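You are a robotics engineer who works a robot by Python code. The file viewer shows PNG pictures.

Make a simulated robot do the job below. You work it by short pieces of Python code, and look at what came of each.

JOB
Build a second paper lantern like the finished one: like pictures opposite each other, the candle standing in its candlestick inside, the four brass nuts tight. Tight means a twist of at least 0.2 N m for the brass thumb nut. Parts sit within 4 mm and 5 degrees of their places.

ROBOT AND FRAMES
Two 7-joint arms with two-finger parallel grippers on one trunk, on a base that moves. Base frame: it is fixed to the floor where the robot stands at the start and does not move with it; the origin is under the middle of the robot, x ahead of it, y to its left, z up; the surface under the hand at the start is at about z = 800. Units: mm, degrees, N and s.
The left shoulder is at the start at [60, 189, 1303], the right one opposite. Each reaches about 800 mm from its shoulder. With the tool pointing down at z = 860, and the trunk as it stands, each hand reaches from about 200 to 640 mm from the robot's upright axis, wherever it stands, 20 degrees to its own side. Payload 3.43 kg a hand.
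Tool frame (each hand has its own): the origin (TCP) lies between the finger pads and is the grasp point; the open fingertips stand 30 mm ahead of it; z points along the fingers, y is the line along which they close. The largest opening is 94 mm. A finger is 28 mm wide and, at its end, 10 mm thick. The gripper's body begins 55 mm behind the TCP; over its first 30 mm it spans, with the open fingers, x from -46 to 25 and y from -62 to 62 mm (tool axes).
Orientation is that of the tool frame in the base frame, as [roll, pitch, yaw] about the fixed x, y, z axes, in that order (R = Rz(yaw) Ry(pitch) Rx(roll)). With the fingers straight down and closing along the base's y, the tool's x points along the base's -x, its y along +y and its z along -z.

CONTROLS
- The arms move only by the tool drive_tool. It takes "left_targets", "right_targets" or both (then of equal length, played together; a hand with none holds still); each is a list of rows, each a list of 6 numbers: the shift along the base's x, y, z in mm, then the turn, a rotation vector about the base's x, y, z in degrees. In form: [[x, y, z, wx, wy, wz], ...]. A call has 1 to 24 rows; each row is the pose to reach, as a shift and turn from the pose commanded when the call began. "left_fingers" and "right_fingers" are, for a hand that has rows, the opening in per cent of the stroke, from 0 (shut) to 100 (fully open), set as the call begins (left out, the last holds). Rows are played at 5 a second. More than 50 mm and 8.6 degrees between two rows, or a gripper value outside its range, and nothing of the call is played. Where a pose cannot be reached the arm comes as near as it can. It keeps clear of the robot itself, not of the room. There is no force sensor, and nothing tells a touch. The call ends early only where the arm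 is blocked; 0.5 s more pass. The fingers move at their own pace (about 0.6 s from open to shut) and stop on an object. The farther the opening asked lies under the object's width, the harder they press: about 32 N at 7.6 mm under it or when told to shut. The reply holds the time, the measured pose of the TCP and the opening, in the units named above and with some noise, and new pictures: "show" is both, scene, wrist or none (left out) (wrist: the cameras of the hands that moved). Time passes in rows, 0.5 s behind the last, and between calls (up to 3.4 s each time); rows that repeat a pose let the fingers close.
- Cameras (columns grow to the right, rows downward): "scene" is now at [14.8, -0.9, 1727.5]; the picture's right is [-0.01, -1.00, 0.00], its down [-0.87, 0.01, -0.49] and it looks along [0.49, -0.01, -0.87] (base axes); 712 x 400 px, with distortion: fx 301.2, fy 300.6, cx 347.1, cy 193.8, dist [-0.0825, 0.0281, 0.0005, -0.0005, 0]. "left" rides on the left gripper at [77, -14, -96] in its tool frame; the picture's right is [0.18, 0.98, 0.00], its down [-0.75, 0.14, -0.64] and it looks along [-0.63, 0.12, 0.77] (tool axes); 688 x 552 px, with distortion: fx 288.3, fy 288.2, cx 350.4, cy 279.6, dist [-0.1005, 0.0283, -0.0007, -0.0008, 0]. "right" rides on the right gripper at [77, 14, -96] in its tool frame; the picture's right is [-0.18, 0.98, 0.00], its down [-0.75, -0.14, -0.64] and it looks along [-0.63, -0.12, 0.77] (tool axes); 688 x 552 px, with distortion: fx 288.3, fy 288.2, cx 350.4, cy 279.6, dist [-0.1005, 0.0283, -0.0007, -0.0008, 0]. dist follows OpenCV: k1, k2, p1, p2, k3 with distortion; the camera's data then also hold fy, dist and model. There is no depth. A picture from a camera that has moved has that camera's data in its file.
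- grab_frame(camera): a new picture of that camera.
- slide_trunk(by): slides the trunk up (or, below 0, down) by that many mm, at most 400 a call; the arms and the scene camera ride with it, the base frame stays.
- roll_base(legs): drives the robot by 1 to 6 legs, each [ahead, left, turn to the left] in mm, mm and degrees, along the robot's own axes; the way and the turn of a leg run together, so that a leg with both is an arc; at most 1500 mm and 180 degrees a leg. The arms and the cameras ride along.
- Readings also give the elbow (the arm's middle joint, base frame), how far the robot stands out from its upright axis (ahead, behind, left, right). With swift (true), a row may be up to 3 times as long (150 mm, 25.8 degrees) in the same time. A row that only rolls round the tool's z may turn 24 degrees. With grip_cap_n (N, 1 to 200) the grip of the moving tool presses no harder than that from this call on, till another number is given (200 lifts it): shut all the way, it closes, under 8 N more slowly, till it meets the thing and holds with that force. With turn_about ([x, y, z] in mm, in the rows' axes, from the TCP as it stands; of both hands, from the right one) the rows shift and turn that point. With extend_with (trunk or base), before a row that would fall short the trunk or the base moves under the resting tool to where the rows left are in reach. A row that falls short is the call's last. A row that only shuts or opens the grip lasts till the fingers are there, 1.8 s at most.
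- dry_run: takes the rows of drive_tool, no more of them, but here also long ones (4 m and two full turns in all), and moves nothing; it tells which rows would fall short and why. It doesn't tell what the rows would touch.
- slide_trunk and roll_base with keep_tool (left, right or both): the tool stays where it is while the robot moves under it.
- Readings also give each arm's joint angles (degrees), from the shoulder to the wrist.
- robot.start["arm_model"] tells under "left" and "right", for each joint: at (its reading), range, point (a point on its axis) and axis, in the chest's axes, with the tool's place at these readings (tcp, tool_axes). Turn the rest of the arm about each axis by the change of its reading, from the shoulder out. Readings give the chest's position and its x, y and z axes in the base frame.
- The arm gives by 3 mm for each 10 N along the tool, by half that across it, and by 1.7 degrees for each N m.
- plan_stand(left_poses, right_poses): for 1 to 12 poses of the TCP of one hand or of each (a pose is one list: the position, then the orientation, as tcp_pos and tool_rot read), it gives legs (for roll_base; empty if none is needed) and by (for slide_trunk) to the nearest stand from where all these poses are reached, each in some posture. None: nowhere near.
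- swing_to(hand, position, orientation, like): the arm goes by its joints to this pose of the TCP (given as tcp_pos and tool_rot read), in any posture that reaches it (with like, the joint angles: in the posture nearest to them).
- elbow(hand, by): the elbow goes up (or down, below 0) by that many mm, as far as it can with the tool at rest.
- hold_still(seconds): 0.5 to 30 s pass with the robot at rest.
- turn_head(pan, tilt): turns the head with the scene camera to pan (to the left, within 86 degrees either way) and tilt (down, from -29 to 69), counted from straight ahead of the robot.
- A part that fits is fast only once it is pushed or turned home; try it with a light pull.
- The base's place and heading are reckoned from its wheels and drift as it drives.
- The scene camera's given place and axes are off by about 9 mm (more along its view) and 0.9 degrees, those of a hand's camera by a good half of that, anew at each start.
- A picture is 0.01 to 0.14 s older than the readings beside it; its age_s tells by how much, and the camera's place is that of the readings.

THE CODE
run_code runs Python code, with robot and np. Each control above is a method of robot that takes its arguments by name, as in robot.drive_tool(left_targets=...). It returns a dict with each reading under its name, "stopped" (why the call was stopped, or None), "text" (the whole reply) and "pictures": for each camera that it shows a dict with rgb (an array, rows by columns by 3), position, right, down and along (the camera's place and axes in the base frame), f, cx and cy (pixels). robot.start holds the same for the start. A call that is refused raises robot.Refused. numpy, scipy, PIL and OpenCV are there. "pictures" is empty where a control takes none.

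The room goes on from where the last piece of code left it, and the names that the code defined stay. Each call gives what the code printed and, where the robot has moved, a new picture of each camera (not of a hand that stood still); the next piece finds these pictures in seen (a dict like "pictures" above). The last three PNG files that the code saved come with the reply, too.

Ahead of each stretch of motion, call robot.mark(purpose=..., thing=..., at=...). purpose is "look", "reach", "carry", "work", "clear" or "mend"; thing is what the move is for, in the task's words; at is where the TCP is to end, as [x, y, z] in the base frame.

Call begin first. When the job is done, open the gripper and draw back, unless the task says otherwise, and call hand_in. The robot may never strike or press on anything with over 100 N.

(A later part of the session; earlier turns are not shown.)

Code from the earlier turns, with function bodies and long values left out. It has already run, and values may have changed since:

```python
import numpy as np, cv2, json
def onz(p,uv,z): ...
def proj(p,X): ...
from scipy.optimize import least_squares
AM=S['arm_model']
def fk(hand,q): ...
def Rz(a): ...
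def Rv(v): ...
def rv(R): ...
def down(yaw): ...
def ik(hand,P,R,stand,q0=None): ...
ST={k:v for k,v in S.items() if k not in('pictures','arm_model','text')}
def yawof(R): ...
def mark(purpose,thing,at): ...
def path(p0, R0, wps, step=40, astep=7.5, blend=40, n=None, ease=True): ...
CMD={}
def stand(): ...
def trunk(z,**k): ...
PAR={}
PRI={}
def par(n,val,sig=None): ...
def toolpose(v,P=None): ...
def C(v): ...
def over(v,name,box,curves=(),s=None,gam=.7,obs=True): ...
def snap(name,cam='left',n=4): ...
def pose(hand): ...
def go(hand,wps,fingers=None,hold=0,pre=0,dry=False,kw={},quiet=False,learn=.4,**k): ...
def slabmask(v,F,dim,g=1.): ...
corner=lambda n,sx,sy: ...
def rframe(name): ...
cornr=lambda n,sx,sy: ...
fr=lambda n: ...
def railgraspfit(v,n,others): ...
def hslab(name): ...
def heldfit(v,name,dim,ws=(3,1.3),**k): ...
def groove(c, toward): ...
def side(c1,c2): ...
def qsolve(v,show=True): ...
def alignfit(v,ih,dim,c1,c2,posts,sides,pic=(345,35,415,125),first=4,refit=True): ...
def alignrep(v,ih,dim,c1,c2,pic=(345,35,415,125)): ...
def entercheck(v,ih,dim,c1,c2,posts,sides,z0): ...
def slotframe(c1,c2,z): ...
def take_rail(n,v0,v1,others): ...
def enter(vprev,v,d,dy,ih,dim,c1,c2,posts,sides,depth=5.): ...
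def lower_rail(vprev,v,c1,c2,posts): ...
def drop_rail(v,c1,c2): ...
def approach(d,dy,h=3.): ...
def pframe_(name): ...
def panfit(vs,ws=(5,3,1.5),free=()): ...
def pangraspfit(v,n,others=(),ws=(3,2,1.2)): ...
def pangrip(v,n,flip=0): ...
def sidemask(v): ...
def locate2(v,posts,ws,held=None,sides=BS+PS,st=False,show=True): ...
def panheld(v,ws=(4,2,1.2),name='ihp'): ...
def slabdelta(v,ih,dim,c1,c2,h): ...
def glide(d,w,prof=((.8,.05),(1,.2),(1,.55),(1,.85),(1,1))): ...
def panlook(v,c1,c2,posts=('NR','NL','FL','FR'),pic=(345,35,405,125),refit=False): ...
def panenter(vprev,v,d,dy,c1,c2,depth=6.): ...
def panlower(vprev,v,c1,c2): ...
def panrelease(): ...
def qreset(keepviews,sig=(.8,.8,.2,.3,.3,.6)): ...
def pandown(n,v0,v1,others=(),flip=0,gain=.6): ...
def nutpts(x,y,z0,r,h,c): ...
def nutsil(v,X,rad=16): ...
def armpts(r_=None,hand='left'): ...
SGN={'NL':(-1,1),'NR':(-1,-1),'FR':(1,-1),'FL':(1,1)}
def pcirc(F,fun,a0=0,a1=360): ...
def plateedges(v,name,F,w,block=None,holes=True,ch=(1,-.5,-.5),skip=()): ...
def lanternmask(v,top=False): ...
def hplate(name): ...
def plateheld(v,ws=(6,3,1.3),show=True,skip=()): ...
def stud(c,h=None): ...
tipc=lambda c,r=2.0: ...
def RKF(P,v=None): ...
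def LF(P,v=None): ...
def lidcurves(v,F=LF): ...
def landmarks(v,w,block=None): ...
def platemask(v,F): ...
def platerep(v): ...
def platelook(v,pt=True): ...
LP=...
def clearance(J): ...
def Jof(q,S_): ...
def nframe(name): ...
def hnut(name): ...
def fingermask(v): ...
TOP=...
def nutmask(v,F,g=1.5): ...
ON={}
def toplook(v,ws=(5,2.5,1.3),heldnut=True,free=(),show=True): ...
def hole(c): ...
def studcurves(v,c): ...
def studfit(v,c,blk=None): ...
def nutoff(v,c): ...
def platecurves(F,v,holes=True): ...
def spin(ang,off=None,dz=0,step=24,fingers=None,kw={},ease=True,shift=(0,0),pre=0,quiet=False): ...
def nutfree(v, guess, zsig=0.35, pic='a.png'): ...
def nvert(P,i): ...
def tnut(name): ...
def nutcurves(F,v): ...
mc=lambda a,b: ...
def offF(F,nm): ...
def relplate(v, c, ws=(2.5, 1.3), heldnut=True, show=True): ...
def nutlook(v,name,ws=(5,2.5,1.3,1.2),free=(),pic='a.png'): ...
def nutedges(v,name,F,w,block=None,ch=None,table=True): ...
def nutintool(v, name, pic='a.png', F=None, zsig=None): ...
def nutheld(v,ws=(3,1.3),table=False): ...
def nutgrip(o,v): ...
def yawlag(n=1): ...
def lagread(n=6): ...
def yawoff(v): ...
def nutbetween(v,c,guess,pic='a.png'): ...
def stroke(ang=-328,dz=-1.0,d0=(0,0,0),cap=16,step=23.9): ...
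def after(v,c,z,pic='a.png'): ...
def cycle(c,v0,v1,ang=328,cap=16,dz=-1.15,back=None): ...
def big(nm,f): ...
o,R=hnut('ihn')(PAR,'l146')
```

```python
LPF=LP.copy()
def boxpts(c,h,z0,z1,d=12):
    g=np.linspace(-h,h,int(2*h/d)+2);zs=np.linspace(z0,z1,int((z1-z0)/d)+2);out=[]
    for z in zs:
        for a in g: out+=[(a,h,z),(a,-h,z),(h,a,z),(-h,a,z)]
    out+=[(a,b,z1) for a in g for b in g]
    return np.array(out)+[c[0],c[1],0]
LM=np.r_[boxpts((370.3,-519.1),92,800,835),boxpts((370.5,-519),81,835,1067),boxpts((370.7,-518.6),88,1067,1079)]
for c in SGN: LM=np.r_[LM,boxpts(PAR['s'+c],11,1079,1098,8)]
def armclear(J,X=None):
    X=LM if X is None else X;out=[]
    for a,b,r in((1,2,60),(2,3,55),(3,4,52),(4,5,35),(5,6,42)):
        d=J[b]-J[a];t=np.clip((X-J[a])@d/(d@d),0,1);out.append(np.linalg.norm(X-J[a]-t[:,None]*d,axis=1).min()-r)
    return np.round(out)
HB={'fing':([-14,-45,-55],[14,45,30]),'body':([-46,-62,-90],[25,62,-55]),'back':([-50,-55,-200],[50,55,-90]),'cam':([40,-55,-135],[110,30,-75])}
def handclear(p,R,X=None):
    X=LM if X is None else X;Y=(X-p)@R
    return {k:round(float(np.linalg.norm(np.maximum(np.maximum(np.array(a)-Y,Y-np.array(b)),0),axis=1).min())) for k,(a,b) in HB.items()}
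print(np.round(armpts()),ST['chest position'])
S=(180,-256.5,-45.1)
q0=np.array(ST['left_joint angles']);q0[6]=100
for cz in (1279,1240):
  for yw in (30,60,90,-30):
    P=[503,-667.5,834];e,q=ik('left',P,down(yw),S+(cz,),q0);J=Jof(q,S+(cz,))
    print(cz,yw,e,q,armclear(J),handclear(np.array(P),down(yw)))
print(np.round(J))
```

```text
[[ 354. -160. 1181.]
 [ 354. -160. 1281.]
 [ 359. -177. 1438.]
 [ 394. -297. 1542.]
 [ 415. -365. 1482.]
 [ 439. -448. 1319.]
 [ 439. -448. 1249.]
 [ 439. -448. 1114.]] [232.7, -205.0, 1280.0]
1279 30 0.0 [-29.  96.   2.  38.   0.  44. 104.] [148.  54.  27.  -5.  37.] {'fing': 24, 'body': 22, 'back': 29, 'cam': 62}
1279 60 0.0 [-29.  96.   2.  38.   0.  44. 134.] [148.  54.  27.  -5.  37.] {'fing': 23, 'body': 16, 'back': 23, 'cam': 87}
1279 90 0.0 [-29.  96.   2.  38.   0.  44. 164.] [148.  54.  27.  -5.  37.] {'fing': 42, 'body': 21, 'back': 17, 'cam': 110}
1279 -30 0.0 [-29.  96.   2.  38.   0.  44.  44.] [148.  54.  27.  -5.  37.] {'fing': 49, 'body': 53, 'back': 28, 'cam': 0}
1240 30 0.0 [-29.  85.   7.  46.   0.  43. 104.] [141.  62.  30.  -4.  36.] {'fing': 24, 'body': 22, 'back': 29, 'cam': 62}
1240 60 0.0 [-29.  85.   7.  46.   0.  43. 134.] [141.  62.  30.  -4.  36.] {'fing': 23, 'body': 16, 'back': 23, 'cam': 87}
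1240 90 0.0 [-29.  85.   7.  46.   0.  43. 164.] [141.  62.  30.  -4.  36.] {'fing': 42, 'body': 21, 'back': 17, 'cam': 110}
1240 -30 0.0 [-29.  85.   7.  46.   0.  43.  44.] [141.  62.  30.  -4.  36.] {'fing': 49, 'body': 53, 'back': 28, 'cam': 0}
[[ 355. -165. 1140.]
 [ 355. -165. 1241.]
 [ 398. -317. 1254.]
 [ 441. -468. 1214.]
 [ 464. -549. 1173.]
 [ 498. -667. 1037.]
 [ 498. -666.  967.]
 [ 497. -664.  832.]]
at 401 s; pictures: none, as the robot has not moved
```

```python
LM=np.r_[boxpts((370.3,-519.1),92,800,835),boxpts((370.5,-519),81,835,1067),boxpts((370.7,-518.6),88,1067,1079,6)]
LM=np.r_[LM,boxpts(PAR['sFL'],11,1079,1098,8)]
for c in ('NL','NR','FR'): LM=np.r_[LM,boxpts(PAR['s'+c],3,1079,1089,8)]
def lean(yaw,a): return Rv(a*np.array([-np.sin(np.radians(yaw+90)),np.cos(np.radians(yaw+90)),0]))@down(yaw)
def Jfix(q,S_,P):
    J=Jof(q,S_);return J
S4=(stand()[0],stand()[1],stand()[2],ST['chest position'][2])
print(Jof(np.array(ST['left_joint angles']),S4)[-1],pose('left')[0])
def ikf(P,R,q0,S_=None):
    S_=S_ or S4;u,v,h,z=S_;Pc=Rz(-h)@(np.array(P,float)-[u,v,z]);Rr=Rz(-h)@R;lo,hi=np.array(AM['left']['range']).T;q=np.clip(q0,lo+.1,hi-.1)
    def f(x):
        p,r,_=fk('left',x);return np.r_[p-Pc,5*rv(r@Rr.T),0.002*(x-q)]
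    s_=least_squares(f,q,bounds=(lo,hi),max_nfev=80);return np.linalg.norm(s_.fun[:6]),s_.x
def trace(ps,q0=None,S_=None,X=None,every=1):
    q=np.array(ST['left_joint angles']) if q0 is None else q0;S_=S_ or S4
    for i,(p,R) in enumerate(ps):
        e,q=ikf(p,R,q,S_)
        if i%every==0 or i==len(ps)-1: print(i,np.round(p),round(e,1),np.round(q),armclear(Jof(q,S_),X)[2:],handclear(p,R,X))
    return q
for yw,a in((-105,0),(-105,7),(-95,7),(-95,9),(-120,7)):
    R=lean(yw,a);P=np.array([503.1,-667.5,799.8])-R@[0,0,36.5];q0=np.array([-29,80,10,50,0,44,-30.])
    e,q=ikf(P,R,q0);print(yw,a,np.round(P),round(e,1),np.round(q),armclear(Jof(q,S4)),handclear(P,R))
```

```text
[ 439.22 -452.7  1114.22] [ 440.67 -449.08 1113.86]
-105 0 [ 503. -668.  836.] 0.0 [-28.  95.   4.  37.   0.  44. -31.] [151.  57.  42.   0.  38.] {'fing': 31, 'body': 27, 'back': 12, 'cam': 12}
-105 7 [ 507. -669.  836.] 1.6 [-26. 108. -12.  34.   7.  55. -38.] [129.  30.  28.  17.  59.] {'fing': 32, 'body': 32, 'back': 29, 'cam': 26}
-95 7 [ 508. -668.  836.] 0.0 [-26. 102.  -2.  30.   8.  53. -29.] [138.  33.  30.  19.  58.] {'fing': 39, 'body': 39, 'back': 23, 'cam': 16}
-95 9 [ 509. -668.  836.] 1.3 [-25. 108. -12.  34.  10.  55. -31.] [129.  30.  28.  24.  62.] {'fing': 39, 'body': 39, 'back': 27, 'cam': 21}
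-120 7 [ 507. -670.  836.] 6.7 [-26. 107. -12.  35.   6.  55. -52.] [130.  33.  30.  14.  56.] {'fing': 24, 'body': 30, 'back': 39, 'cam': 38}
at 401 s; pictures: none, as the robot has not moved
```

```python
p0,R0=CMD['left'];RC=lean(-100,7);PC=np.array([503.1,-667.5,799.8])-RC@[0,0,36.5]
print(PC,yawof(R0))
w1=(p0+[2,0,34],Rz(6)@R0);w2=([535,-535,1140],down(122+50));w3=([538,-650,1010],Rz(-32)@lean(-100,4));w4=(PC-RC@[0,0,75],RC)
ps=path(p0,R0,[w1,w2,w3,w4],step=45,astep=8.2);print(len(ps));q=trace(ps)
S4b=S4[:3]+(S4[3]-40,)
trace([(PC-RC@[0,0,35],RC),(PC,RC)],q,S4b)
go('left',[w1,w2,w3,w4],step=45,astep=8.2,dry=True)
```

```text
[ 507.48 -668.27  836.03] 122.00000000000004
19
0 [ 443. -451. 1136.] 0.0 [ -28.    4.   30.  115.    0.   32. -161.] [355. 208. 131.] {'fing': 8, 'body': 93, 'back': 128, 'cam': 116}
1 [ 456. -462. 1146.] 0.0 [ -26.    5.   28.  112.    0.   35. -155.] [359. 218. 141.] {'fing': 18, 'body': 103, 'back': 138, 'cam': 131}
2 [ 472. -477. 1145.] 0.0 [ -24.    9.   27.  108.    0.   37. -149.] [353. 218. 142.] {'fing': 21, 'body': 102, 'back': 137, 'cam': 139}
3 [ 488. -492. 1144.] 0.0 [ -23.   12.   26.  104.    0.   38. -143.] [346. 220. 145.] {'fing': 35, 'body': 101, 'back': 136, 'cam': 148}
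4 [ 505. -507. 1142.] 0.0 [ -21.   16.   24.   99.    0.   40. -136.] [340. 224. 151.] {'fing': 37, 'body': 102, 'back': 135, 'cam': 156}
5 [ 521. -522. 1141.] 0.0 [ -20.   20.   23.   95.    0.   42. -130.] [334. 230. 159.] {'fing': 49, 'body': 105, 'back': 137, 'cam': 166}
6 [ 532. -538. 1135.] 0.0 [ -19.   24.   22.   91.    0.   44. -122.] [324. 231. 162.] {'fing': 60, 'body': 102, 'back': 133, 'cam': 171}
7 [ 535. -553. 1119.] 0.0 [ -20.   29.   21.   87.    0.   44. -114.] [309. 220. 149.] {'fing': 63, 'body': 92, 'back': 124, 'cam': 161}
8 [ 536. -570. 1101.] 0.0 [ -21.   33.   21.   82.    0.   45. -105.] [291. 202. 133.] {'fing': 56, 'body': 82, 'back': 111, 'cam': 146}
9 [ 536. -586. 1083.] 0.0 [-21.  39.  20.  78.   0.  46. -97.] [273. 186. 118.] {'fing': 51, 'body': 63, 'back': 94, 'cam': 129}
10 [ 537. -602. 1065.] 0.0 [-22.  44.  18.  73.   1.  47. -89.] [254. 171. 103.] {'fing': 47, 'body': 45, 'back': 74, 'cam': 112}
11 [ 537. -618. 1046.] 0.0 [-23.  50.  17.  68.   1.  49. -81.] [236. 158.  91.] {'fing': 43, 'body': 27, 'back': 57, 'cam': 96}
12 [ 538. -634. 1028.] 0.0 [-23.  56.  15.  62.   2.  51. -73.] [217. 146.  82.] {'fing': 41, 'body': 15, 'back': 48, 'cam': 82}
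13 [ 537. -647. 1009.] 0.0 [-24.  62.  13.  57.   2.  52. -65.] [198. 133.  75.] {'fing': 45, 'body': 27, 'back': 43, 'cam': 68}
14 [ 533. -655.  986.] 0.0 [-24.  67.  12.  53.   4.  53. -58.] [178. 118.  66.] {'fing': 51, 'body': 33, 'back': 41, 'cam': 57}
15 [ 528. -660.  961.] 0.0 [-24.  71.  11.  49.   5.  52. -50.] [157. 102.  59.] {'fing': 47, 'body': 34, 'back': 40, 'cam': 46}
16 [ 522. -665.  937.] 0.0 [-24.  76.  10.  46.   6.  52. -43.] [135.  85.  57.] {'fing': 47, 'body': 35, 'back': 37, 'cam': 38}
17 [ 518. -668.  919.] 0.0 [-25.  81.   8.  43.   7.  52. -38.] [116.  73.  58.] {'fing': 50, 'body': 37, 'back': 34, 'cam': 34}
18 [ 516. -670.  910.] 0.0 [-25.  83.   8.  41.   8.  53. -35.] [108.  67.  59.] {'fing': 52, 'body': 39, 'back': 32, 'cam': 31}
0 [ 512. -669.  871.] 0.0 [-25.  82.   8.  42.   8.  52. -35.] [70. 40. 59.] {'fing': 38, 'body': 37, 'back': 29, 'cam': 26}
1 [ 507. -668.  836.] 0.0 [-26.  89.   6.  37.   8.  52. -34.] [36. 20. 59.] {'fing': 35, 'body': 35, 'back': 25, 'cam': 22}
every row is in reach 19
at 401 s; pictures: scene
```

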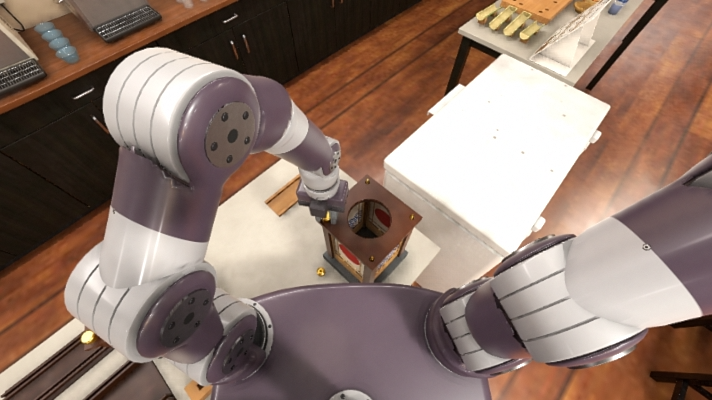

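```python
p0,R0=CMD['left']
w1=(p0+[1,0,34],Rz(8)@R0)
mark('clear','brass thumb nut',w1[0]);go('left',[w1],fingers=50,pre=1,n=2,quiet=True)
w2=([540,-530,1145],down(122+55));w3=([548,-655,1020],Rz(-28)@lean(-100,4));w4=(PC-RC@[0,0,35]+[0,0,40],RC)
mark('reach','brass thumb nut',PC)
go('left',[w2,w3,w4],step=45,astep=8.2)
print(armclear(armpts()),handclear(*pose('left')))
trunk(ST['chest position'][2]-40)
print(armclear(armpts()),handclear(*pose('left')),ST['left_joint angles'])
snap('l147',n=6);o,Rg=nutintool('l147','nC')
```

```text
left t=406.4 pos [ 512.34 -669.95  911.31] yaw -100.16 zaxis [-6.78  1.51] w 47.0 q [-25.6, 81.7, 8.7, 40.5, 7.4, 52.8, -34.1] chest z 1280.9
   off cmd [ 0.66 -0.94  0.54] [ 0.28 -0.1  -0.16]
[183. 116. 110.  66.  55.] {'fing': 50, 'body': 38, 'back': 28, 'cam': 27}
left t=407.5 pos [ 512.17 -669.4   871.74] yaw -100.24 zaxis [-6.75  1.41] w 47.0 q [-25.5, 82.7, 5.9, 43.0, 7.5, 52.1, -34.4] chest z 1240.2
[149.  77.  71.  41.  58.] {'fing': 38, 'body': 37, 'back': 30, 'cam': 27} [-25.5, 82.7, 5.9, 43.0, 7.5, 52.1, -34.4]
l147 nC [ 501.66 -666.11  -61.48] nd [12.79 13.29  2.25] tool [ 511.47 -669.09  871.46] read z 871.74 in tool [ 0.97 -1.48 72.37] flat off 8.7
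a.png origin 310 166 scale 9
at 408 s; pictures: scene, right, left, a.png
```

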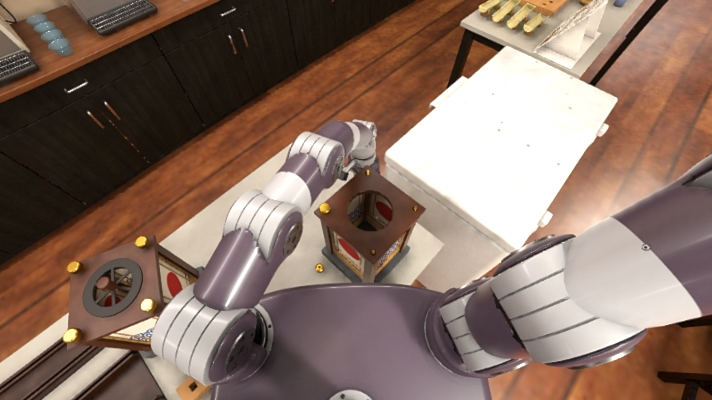

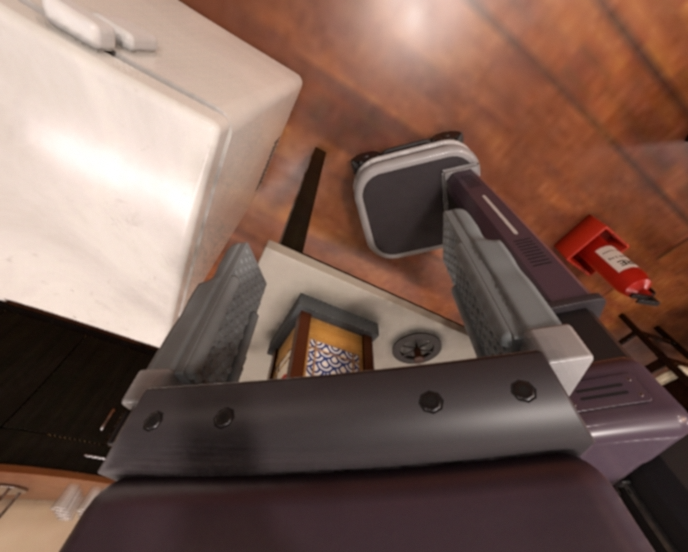

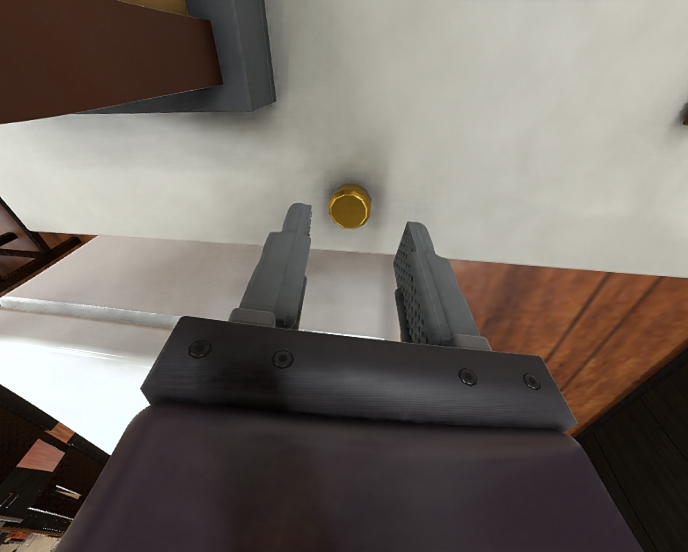

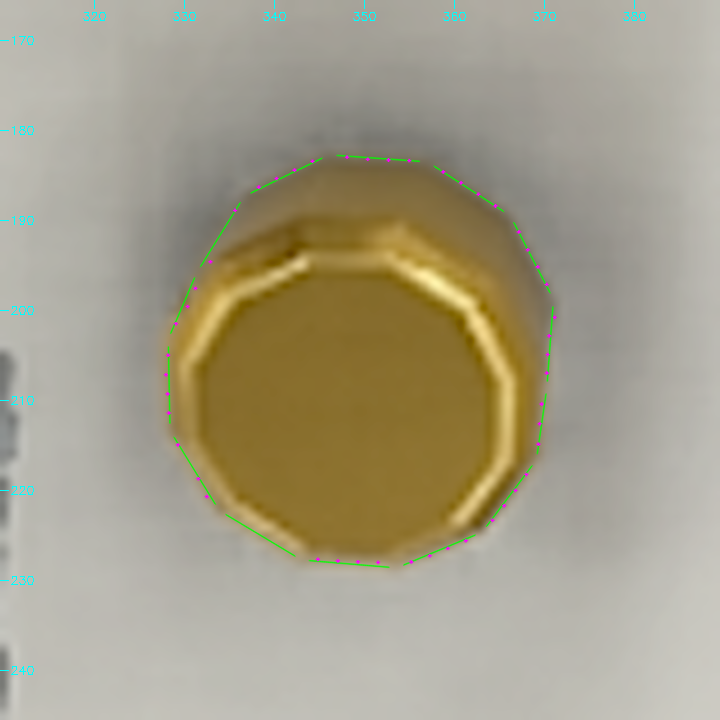

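```python
glide(Rg@[.6*o[0],.7*(o[1]-1.4),o[2]-35.5],np.zeros(3))
print(armclear(armpts()),handclear(*pose('left')),ST['left_joint angles'])
snap('l148',n=6);o,Rg=nutintool('l148','nC')
```

```text
[134.  45.  37.  17.  55.] {'fing': 34, 'body': 33, 'back': 22, 'cam': 19} [-26.2, 89.1, 4.9, 38.5, 7.6, 51.2, -33.9]
l148 nC [ 502.81 -665.57  -60.13] nd [12.61 12.98  2.25] tool [ 504.84 -666.53  834.56] read z 834.88 in tool [ 0.39  2.11 34.76] flat off 10.0
a.png origin 316 202 scale 9
at 409 s; pictures: scene, left, a.png
```

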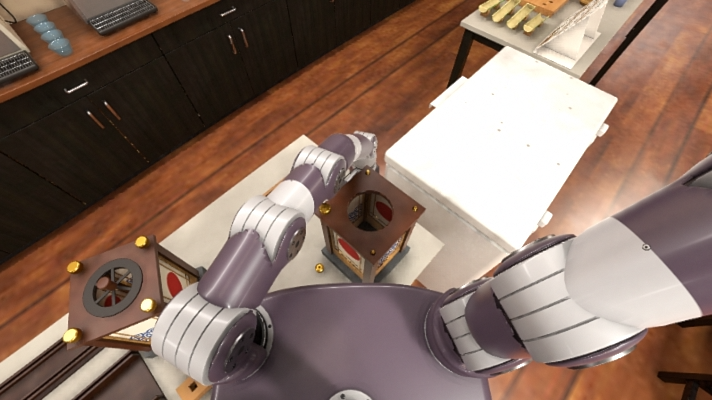

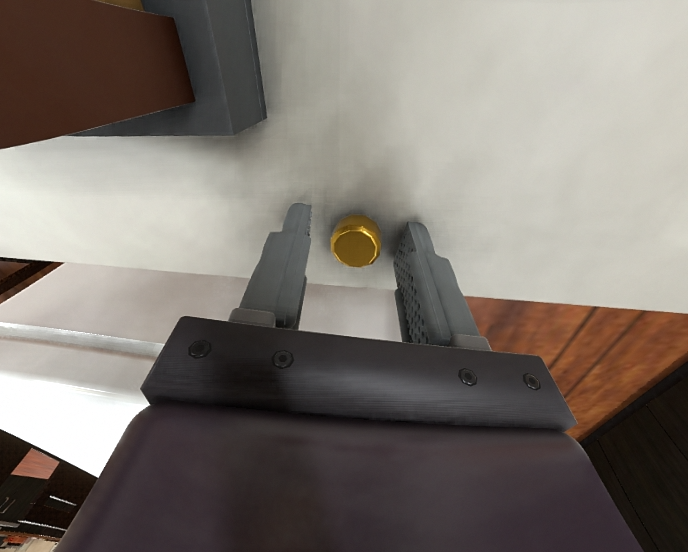

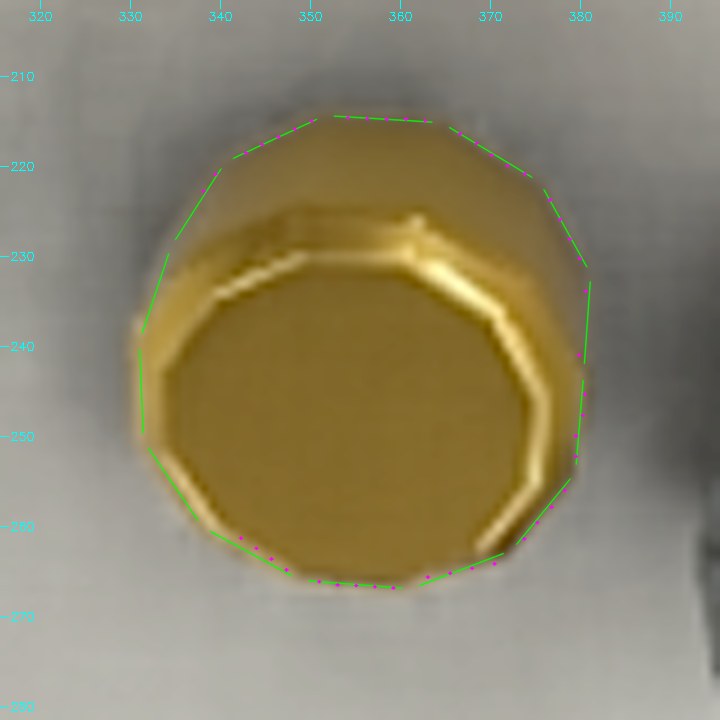

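```python
nutgrip(o,'l149')
p0,R0=CMD['left']
print(hnut('ihn')(PAR,'l149'))
S4=(stand()[0],stand()[1],stand()[2],ST['chest position'][2])
sN=PAR['sNR'];PH=np.r_[sN,1089+28+34.5]
w1=(p0+[14,-3,70],Rz(10)@R0);w2=([545,-655,1030],Rz(55)@lean(-100,3));w3=([520,-640,1165],down(-5));w4=([400,-610,1175],down(35));w5=(PH,down(65))
ps=path(p0,R0,[w1,w2,w3,w4,w5],step=45,astep=8.2);print(len(ps));q=trace(ps)
```

```text
width 25.1
ihn [-1.08  0.49 34.77  7.32  0.    0.  ]
b.png origin 315 195 scale 9
(array([ 500.26, -667.54,  799.81]), array([[-0.05,  0.99,  0.12],
       [-1.  , -0.05, -0.02],
       [-0.02, -0.12,  0.99]]))
23
0 [ 511. -669.  858.] 0.0 [-25.  84.   6.  42.   8.  51. -32.] [60. 33. 59.] {'fing': 38, 'body': 38, 'back': 26, 'cam': 21}
1 [ 518. -670.  897.] 0.0 [-24.  77.   7.  48.   8.  51. -27.] [98. 60. 60.] {'fing': 58, 'body': 46, 'back': 29, 'cam': 23}
2 [ 524. -668.  924.] 0.0 [-24.  72.   8.  52.   8.  50. -19.] [123.  77.  59.] {'fing': 64, 'body': 52, 'back': 27, 'cam': 13}
3 [ 528. -666.  946.] 0.0 [-24.  68.   9.  55.   7.  49. -12.] [142.  91.  58.] {'fing': 69, 'body': 56, 'back': 27, 'cam': 1}
4 [ 532. -663.  967.] 0.0 [-23.  64.   9.  58.   7.  49.  -4.] [160. 104.  61.] {'fing': 75, 'body': 56, 'back': 31, 'cam': 0}
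5 [ 537. -660.  988.] 0.0 [-23.  60.   9.  61.   6.  49.   4.] [176. 119.  67.] {'fing': 75, 'body': 61, 'back': 36, 'cam': 0}
6 [ 541. -658. 1010.] 0.0 [-23.  57.   9.  63.   5.  50.  13.] [192. 135.  78.] {'fing': 77, 'body': 66, 'back': 47, 'cam': 2}
7 [ 543. -655. 1032.] 0.0 [-23.  54.   9.  65.   4.  51.  21.] [209. 152.  90.] {'fing': 80, 'body': 69, 'back': 62, 'cam': 20}
8 [ 540. -652. 1057.] 0.0 [-23.  51.   8.  66.   3.  53.  30.] [226. 171. 105.] {'fing': 78, 'body': 75, 'back': 81, 'cam': 44}
9 [ 535. -649. 1084.] 0.0 [-24.  51.   1.  72.   2.  55.  39.] [246. 192. 123.] {'fing': 73, 'body': 87, 'back': 102, 'cam': 70}
10 [ 530. -646. 1110.] 6.2 [-24.  53. -12.  82.   1.  55.  48.] [266. 209. 139.] {'fing': 67, 'body': 102, 'back': 122, 'cam': 96}
11 [ 525. -643. 1136.] 14.8 [-25.  49. -12.  85.   1.  55.  56.] [284. 226. 155.] {'fing': 65, 'body': 122, 'back': 143, 'cam': 122}
12 [ 517. -640. 1158.] 22.3 [-26.  46. -12.  88.   0.  55.  65.] [299. 239. 166.] {'fing': 68, 'body': 135, 'back': 161, 'cam': 144}
13 [ 499. -635. 1167.] 22.0 [-28.  44. -12.  90.   0.  55.  75.] [308. 243. 169.] {'fing': 62, 'body': 136, 'back': 168, 'cam': 153}
14 [ 476. -629. 1169.] 18.1 [-30.  42. -12.  92.   0.  55.  85.] [313. 244. 168.] {'fing': 51, 'body': 135, 'back': 170, 'cam': 155}
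15 [ 452. -623. 1171.] 14.8 [-33.  40. -12.  95.   0.  55.  95.] [318. 246. 169.] {'fing': 52, 'body': 137, 'back': 172, 'cam': 161}
16 [ 429. -617. 1173.] 11.9 [-36.  39. -12.  96.   0.  55. 106.] [323. 249. 172.] {'fing': 54, 'body': 139, 'back': 174, 'cam': 165}
17 [ 405. -611. 1173.] 9.1 [-38.  38. -12.  98.   0.  55. 117.] [328. 252. 176.] {'fing': 59, 'body': 139, 'back': 174, 'cam': 165}
18 [ 381. -606. 1170.] 4.8 [-42.  37. -12.  99.   0.  55. 127.] [331. 255. 180.] {'fing': 61, 'body': 136, 'back': 171, 'cam': 159}
19 [ 355. -600. 1164.] 0.0 [-45.  37. -12. 100.   0.  55. 139.] [332. 250. 175.] {'fing': 46, 'body': 130, 'back': 165, 'cam': 152}
20 [ 329. -595. 1158.] 0.0 [-48.  37. -11. 102.   0.  53. 150.] [334. 240. 164.] {'fing': 39, 'body': 124, 'back': 159, 'cam': 146}
21 [ 310. -591. 1154.] 0.0 [-51.  36. -11. 103.   0.  52. 158.] [331. 235. 158.] {'fing': 35, 'body': 120, 'back': 155, 'cam': 144}
22 [ 301. -589. 1152.] 0.0 [-52.  36. -11. 103.   0.  52. 162.] [330. 233. 156.] {'fing': 33, 'body': 118, 'back': 152, 'cam': 142}
at 410 s; pictures: scene, left, b.png
```

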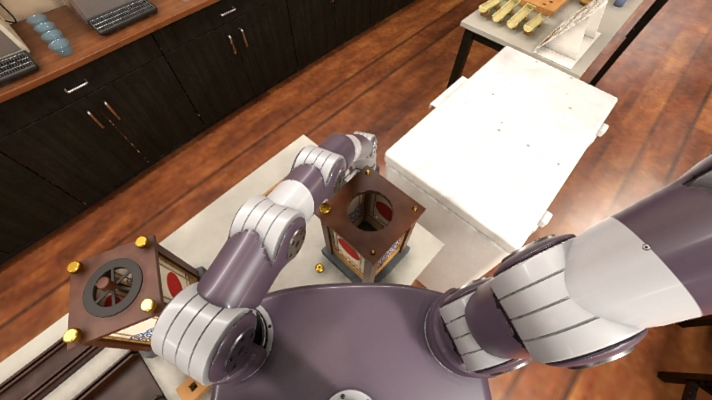

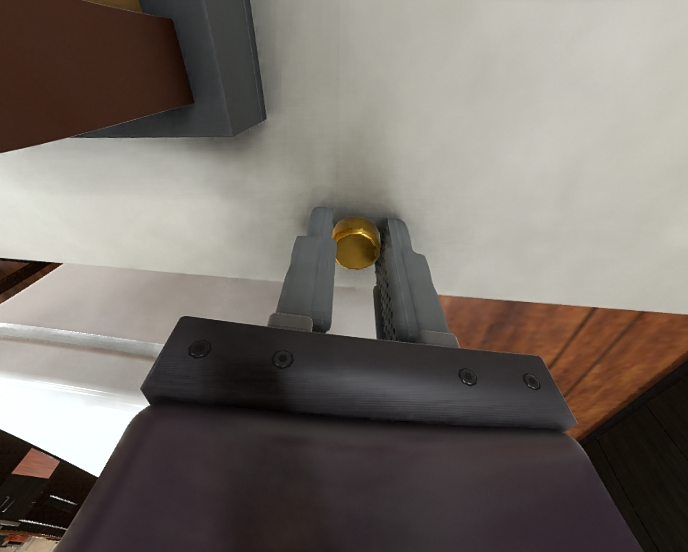

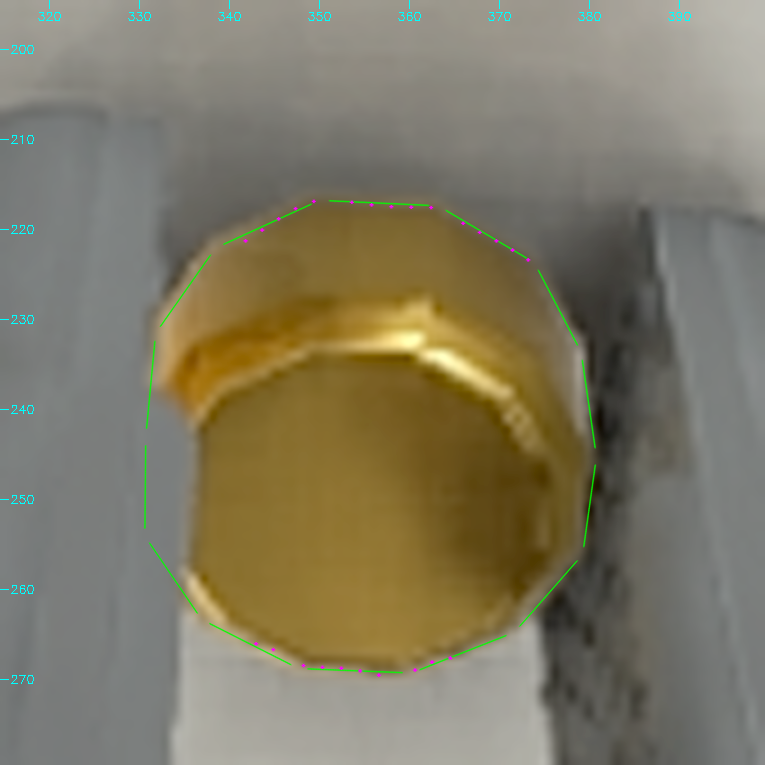

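```python
S4b=S4[:3]+(S4[3]+70,);p1=p0+[0,0,70]
trace([(p0+[0,0,35],R0)],S_=S4[:3]+(S4[3]+35,));q1=trace([(p1,R0)],S_=S4b)
w2=([540,-660,1035],lean(-98,2));w3=([520,-630,1160],down(-50));w4=([410,-605,1168],down(8));w5=(PH,down(65))
ps=path(p1,R0,[w2,w3,w4,w5],step=47,astep=8.4);print(len(ps));q=trace(ps,q1,S4b)
```

```text
0 [ 506. -668.  870.] 0.0 [-26.  89.   5.  38.   8.  51. -34.] [70. 36. 54.] {'fing': 36, 'body': 34, 'back': 23, 'cam': 20}
0 [ 506. -668.  905.] 0.0 [-26.  89.   5.  38.   8.  51. -34.] [104.  57.  50.] {'fing': 46, 'body': 34, 'back': 21, 'cam': 20}
24
0 [ 512. -666.  930.] 0.0 [-25.  83.   7.  44.   7.  50. -34.] [130.  75.  50.] {'fing': 47, 'body': 34, 'back': 22, 'cam': 22}
1 [ 524. -664.  975.] 0.0 [-25.  74.   9.  51.   5.  49. -33.] [174. 107.  58.] {'fing': 51, 'body': 28, 'back': 25, 'cam': 25}
2 [ 535. -661. 1017.] 0.0 [-24.  67.  10.  56.   3.  49. -31.] [210. 141.  81.] {'fing': 49, 'body': 29, 'back': 45, 'cam': 35}
3 [ 538. -657. 1049.] 0.0 [-24.  61.  10.  60.   2.  50. -25.] [235. 166. 101.] {'fing': 49, 'body': 40, 'back': 68, 'cam': 54}
4 [ 534. -652. 1070.] 0.0 [-24.  57.  10.  63.   2.  50. -16.] [254. 182. 114.] {'fing': 46, 'body': 56, 'back': 82, 'cam': 66}
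5 [ 531. -646. 1092.] 0.0 [-24.  53.  11.  66.   1.  50.  -8.] [272. 198. 128.] {'fing': 44, 'body': 76, 'back': 99, 'cam': 81}
6 [ 527. -641. 1113.] 0.0 [-25.  50.  11.  69.   1.  51.   1.] [289. 215. 145.] {'fing': 44, 'body': 96, 'back': 119, 'cam': 100}
7 [ 524. -636. 1135.] 0.0 [-25.  46.  11.  71.   1.  52.  10.] [306. 232. 161.] {'fing': 51, 'body': 115, 'back': 139, 'cam': 121}
8 [ 519. -631. 1153.] 0.0 [-25.  43.  10.  73.   0.  53.  19.] [320. 248. 175.] {'fing': 62, 'body': 131, 'back': 157, 'cam': 140}
9 [ 507. -627. 1161.] 0.0 [-27.  41.  11.  75.   0.  53.  29.] [328. 251. 177.] {'fing': 63, 'body': 135, 'back': 163, 'cam': 147}
10 [ 491. -623. 1162.] 0.0 [-28.  39.  12.  78.   0.  52.  38.] [332. 249. 174.] {'fing': 58, 'body': 132, 'back': 163, 'cam': 148}
11 [ 476. -620. 1163.] 0.0 [-30.  37.  12.  80.   0.  51.  48.] [335. 247. 172.] {'fing': 52, 'body': 130, 'back': 164, 'cam': 149}
12 [ 460. -616. 1164.] 0.0 [-32.  36.  13.  81.   0.  50.  58.] [339. 247. 170.] {'fing': 46, 'body': 130, 'back': 165, 'cam': 151}
13 [ 444. -613. 1165.] 0.0 [-34.  34.  14.  83.   0.  49.  69.] [342. 247. 171.] {'fing': 46, 'body': 131, 'back': 166, 'cam': 154}
14 [ 429. -609. 1167.] 0.0 [-35.  33.  14.  85.   0.  48.  79.] [345. 248. 172.] {'fing': 48, 'body': 133, 'back': 168, 'cam': 153}
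15 [ 413. -606. 1167.] 0.0 [-37.  32.  15.  86.   0.  47.  89.] [348. 250. 173.] {'fing': 50, 'body': 133, 'back': 168, 'cam': 153}
16 [ 397. -603. 1166.] 0.0 [-39.  31.  15.  87.   0.  47.  99.] [350. 250. 174.] {'fing': 55, 'body': 132, 'back': 167, 'cam': 152}
17 [ 381. -601. 1164.] 0.0 [-41.  31.  15.  88.   0.  46. 109.] [351. 250. 175.] {'fing': 55, 'body': 130, 'back': 165, 'cam': 150}
18 [ 366. -598. 1161.] 0.0 [-43.  30.  16.  89.   0.  45. 120.] [352. 249. 174.] {'fing': 52, 'body': 129, 'back': 162, 'cam': 148}
19 [ 350. -596. 1159.] 0.0 [-46.  30.  16.  90.   0.  44. 130.] [353. 244. 168.] {'fing': 43, 'body': 125, 'back': 160, 'cam': 145}
20 [ 334. -594. 1157.] 0.0 [-48.  30.  17.  90.   0.  44. 140.] [354. 239. 163.] {'fing': 38, 'body': 123, 'back': 158, 'cam': 144}
21 [ 318. -591. 1154.] 0.0 [-50.  30.  17.  90.   0.  43. 151.] [353. 236. 159.] {'fing': 35, 'body': 120, 'back': 155, 'cam': 143}
22 [ 306. -589. 1152.] 0.0 [-51.  30.  17.  90.   0.  43. 159.] [352. 233. 156.] {'fing': 33, 'body': 118, 'back': 153, 'cam': 142}
23 [ 301. -589. 1152.] 0.0 [-52.  30.  17.  90.   0.  43. 162.] [351. 233. 156.] {'fing': 32, 'body': 118, 'back': 152, 'cam': 142}
at 410 s; pictures: none, as the robot has not moved
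```

```python
mark('carry','brass thumb nut',np.r_[sN,1079+4.3+34.5])
trunk(ST['chest position'][2]+70)
go('left',[w2,w3,w4,(PH,down(66))],step=47,astep=8.45)
snap('l150',n=8);cs=toplook('l150');c2=nutheld('l150',ws=(2,1.3));e=nutoff('l150','NR')
uv=np.ravel(proj(C('l150'),np.r_[sN,1088.8]));print(uv,PAR['v_l150'])
over('l150','a.png',(0,0,688,400),cs,s=2)
over('l150','b.png',(310,175,400,280),c2+list(studcurves('l150','NR').values()),s=8)
```

```text
left t=411.7 pos [ 504.75 -667.41  904.68] yaw -100.21 zaxis [-6.84  1.27] w 25.1 q [-26.1, 88.4, 6.9, 37.2, 7.8, 51.1, -34.1] chest z 1310.7
left t=416.9 pos [ 300.67 -588.43 1151.93] yaw 66.05 zaxis [ 0.1  -0.08] w 25.1 q [-52.3, 27.5, 21.7, 86.9, 0.1, 43.8, 163.4] chest z 1309.2
   off cmd [0.13 0.12 0.43] [-0.08 -0.1   0.05]
l150 41 mad 0.18 [ 1.47 -0.73  0.28  0.01 -0.02 -0.02] []
ihn [-0.77 -0.01 34.77  7.3  -0.   -0.  ]
nut off stud [2.17 0.15] above plate 38.44 tilt [-0.17  0.11]
[357.19 207.32] [ 1.47 -0.73  0.28  0.01 -0.02 -0.02]
a.png origin 0 0 scale 2
b.png origin 310 175 scale 8
at 417 s; pictures: scene, right, left, a.png, b.png
```

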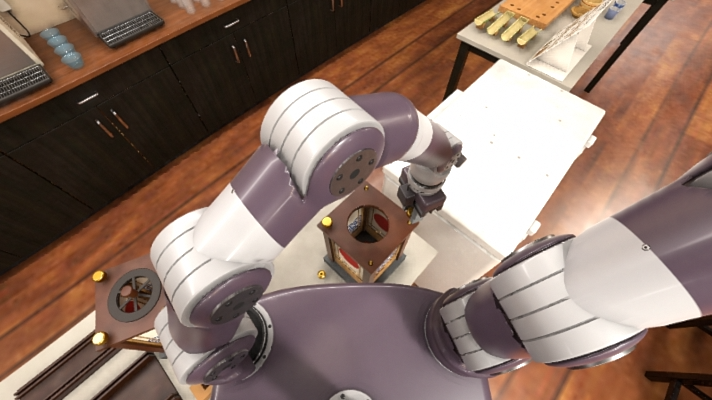

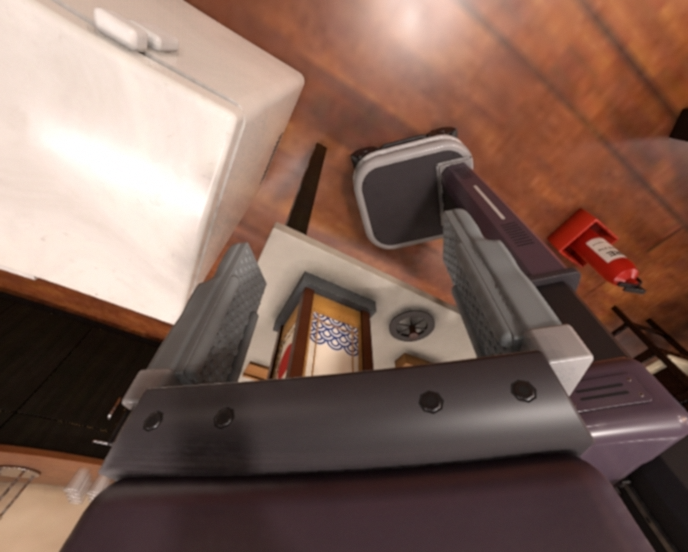

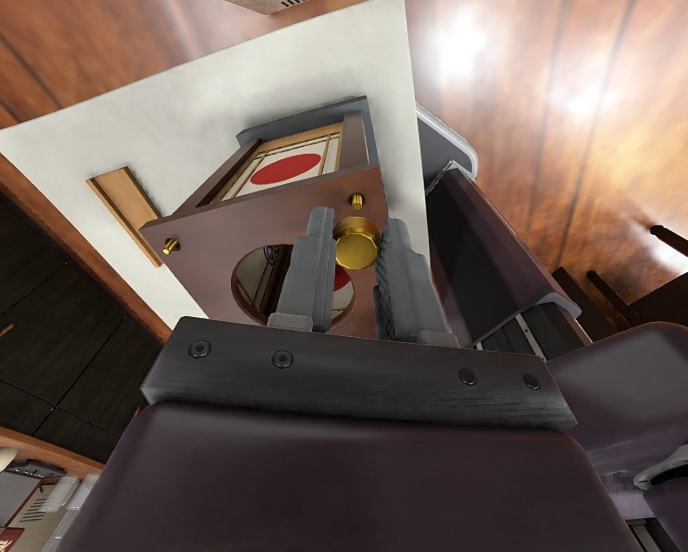

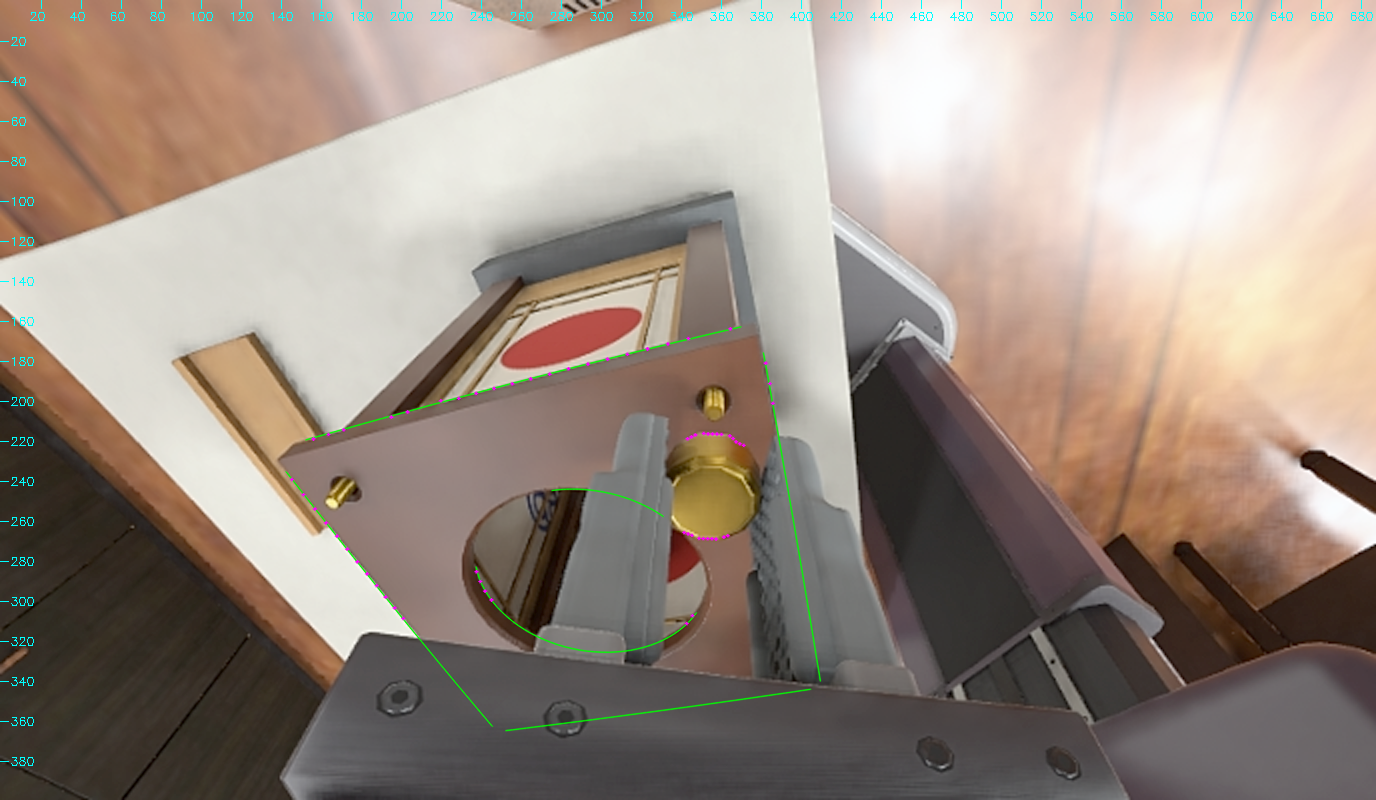

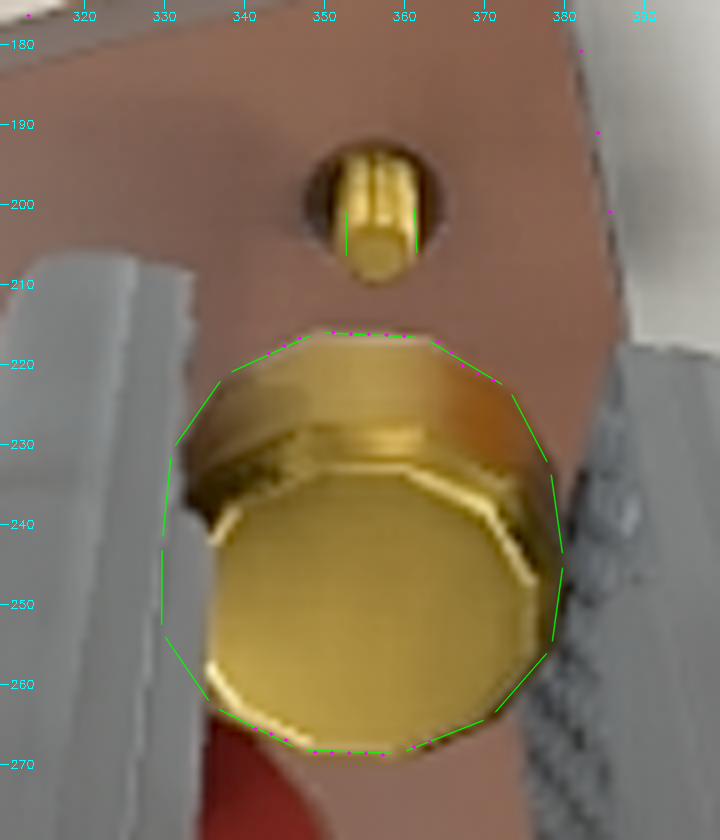

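```python
a=np.ravel(onz(C('l150'),[356.6,206.3],1088.85));b=np.ravel(onz(C('l150'),[356.2,199.6],1079.0));print(a,b,hole('NR'),PAR['sNR'])
a2=np.ravel(onz(C('l150'),[165.3,250.3],1088.85));print('FR',a2,PAR['sFR'],hole('FR'))
over('l150','a.png',(150,228,195,265),[],s=16)
```

```text
[ 300.73 -589.33 1088.85] [ 300.88 -589.23 1079.  ] [ 300.54 -588.56 1079.  ] [ 300.54 -588.56]
FR [ 440.41 -589.93 1088.85] [ 440.67 -588.69] [ 440.67 -588.69 1078.94]
a.png origin 150 228 scale 16
at 417 s; pictures: a.png
```

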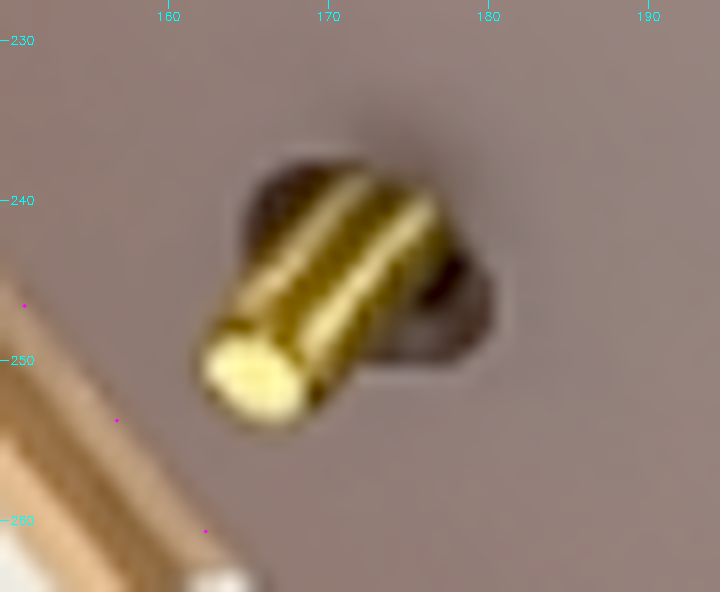

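```python
PAR['sNR'][:]=[300.75,-589.3];PRI['sNR'][:]=PAR['sNR'];e=nutoff('l150','NR')
glide(np.r_[-.65*e[:2],-(e[2]-13.6)],np.zeros(3))
snap('l151',n=8);cs=toplook('l151');c2=nutheld('l151',ws=(2,1.3));e=nutoff('l151','NR')
hc=pcirc(TOP,lambda P:(np.r_[PAR['sNR']-PAR['top'][:2],0],5.),0,360)
over('l151','b.png',(310,185,400,280),c2+list(studcurves('l151','NR').values())+[hc],s=8)
```

```text
nut off stud [1.97 0.89] above plate 38.44 tilt [-0.17  0.11]
l151 33 mad 0.11 [ 0.85 -0.74  0.89 -0.02 -0.05  0.  ] []
ihn [-0.68  0.24 34.77  7.57 -0.   -0.  ]
nut off stud [1.17 1.58] above plate 13.82 tilt [-0.01 -0.03]
b.png origin 310 185 scale 8
at 418 s; pictures: scene, left, b.png
```

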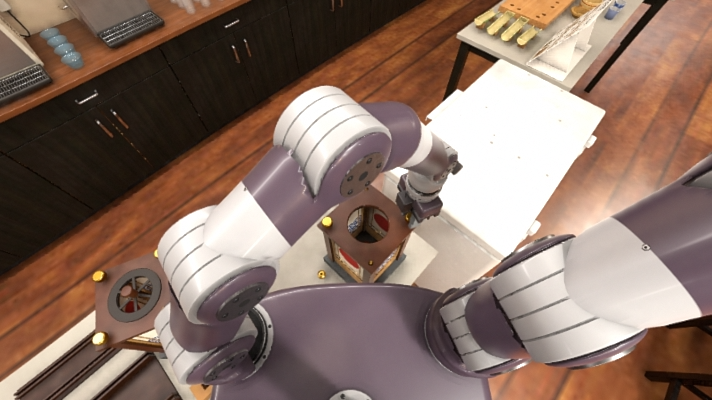

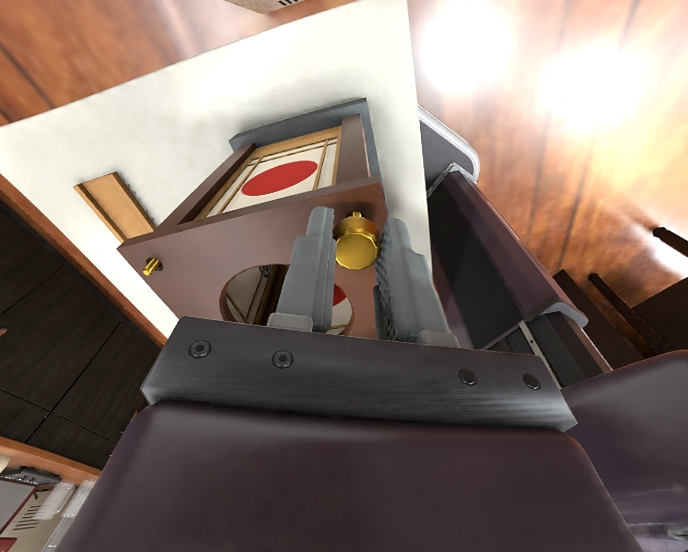

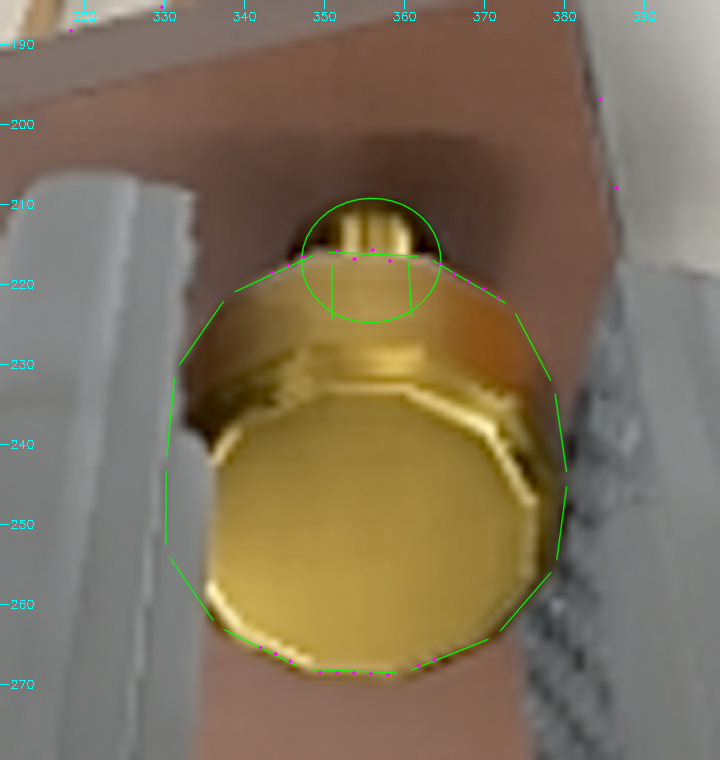

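```python
over('l151','a.png',(340,202,372,224),[],s=28,gam=.5,obs=False)
over('l150','b.png',(340,188,372,212),[],s=28,gam=.5,obs=False)
for v in('l150','l151'): print(toolpose(v)[0],PAR['v_'+v])
print(pose('left')[0],CMD['left'][0])
```

```text
a.png origin 340 202 scale 28
b.png origin 340 188 scale 28
[ 302.29 -589.04 1152.17] [ 1.47 -0.73  0.28  0.01 -0.02 -0.02]
[ 301.86 -588.46 1127.55] [ 0.85 -0.74  0.89 -0.02 -0.05  0.  ]
[ 300.66 -587.96 1126.64] [ 299.32 -589.09 1126.84]
at 418 s; pictures: a.png, b.png
```

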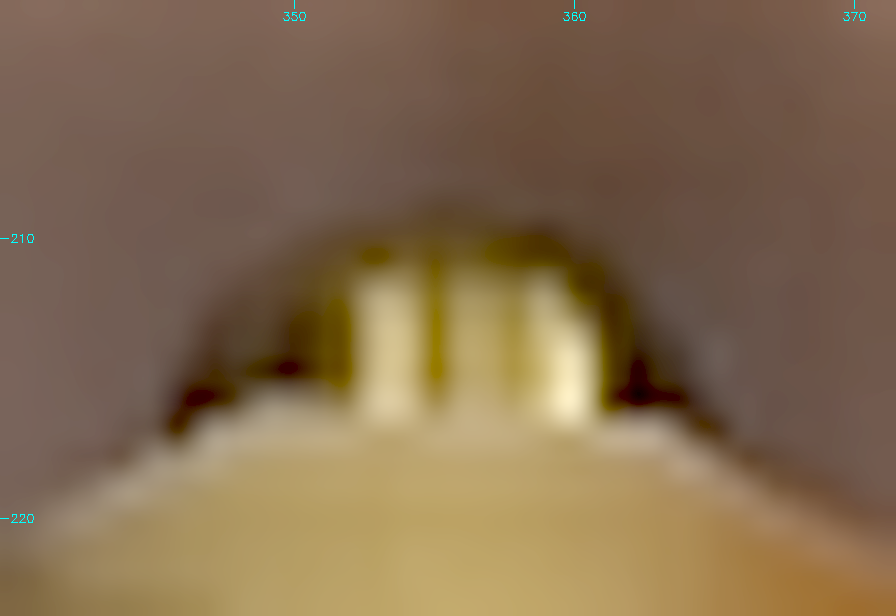

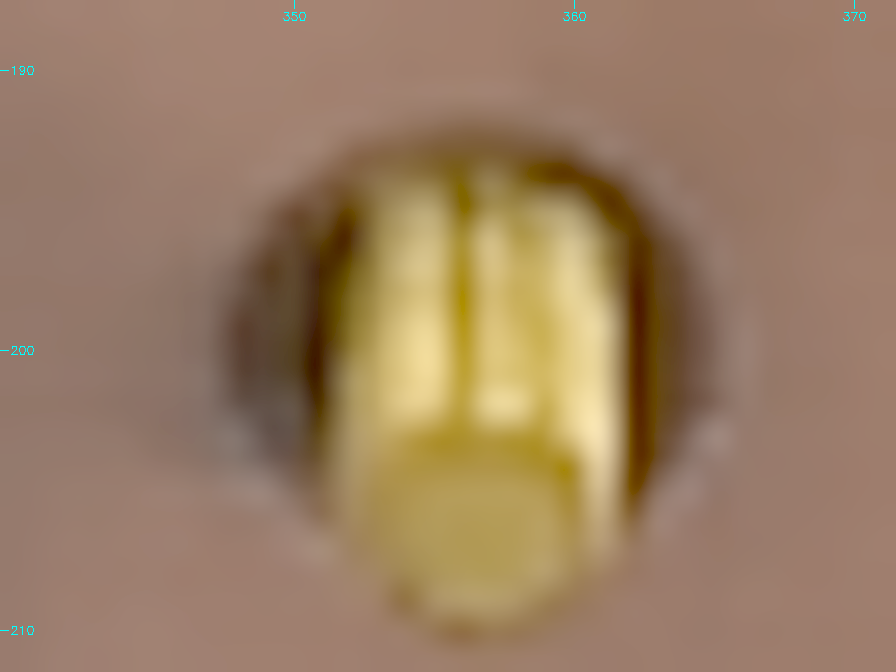

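```python
a=np.ravel(onz(C('l150'),[356.0,193.3],1079));b=np.ravel(onz(C('l151'),[355.1,210.8],1079));print(a,b,b-a)
```

```text
[ 300.04 -593.46 1079.  ] [ 300.18 -593.25 1079.  ] [0.15 0.21 0.  ]
at 418 s; pictures: none, as the robot has not moved
```

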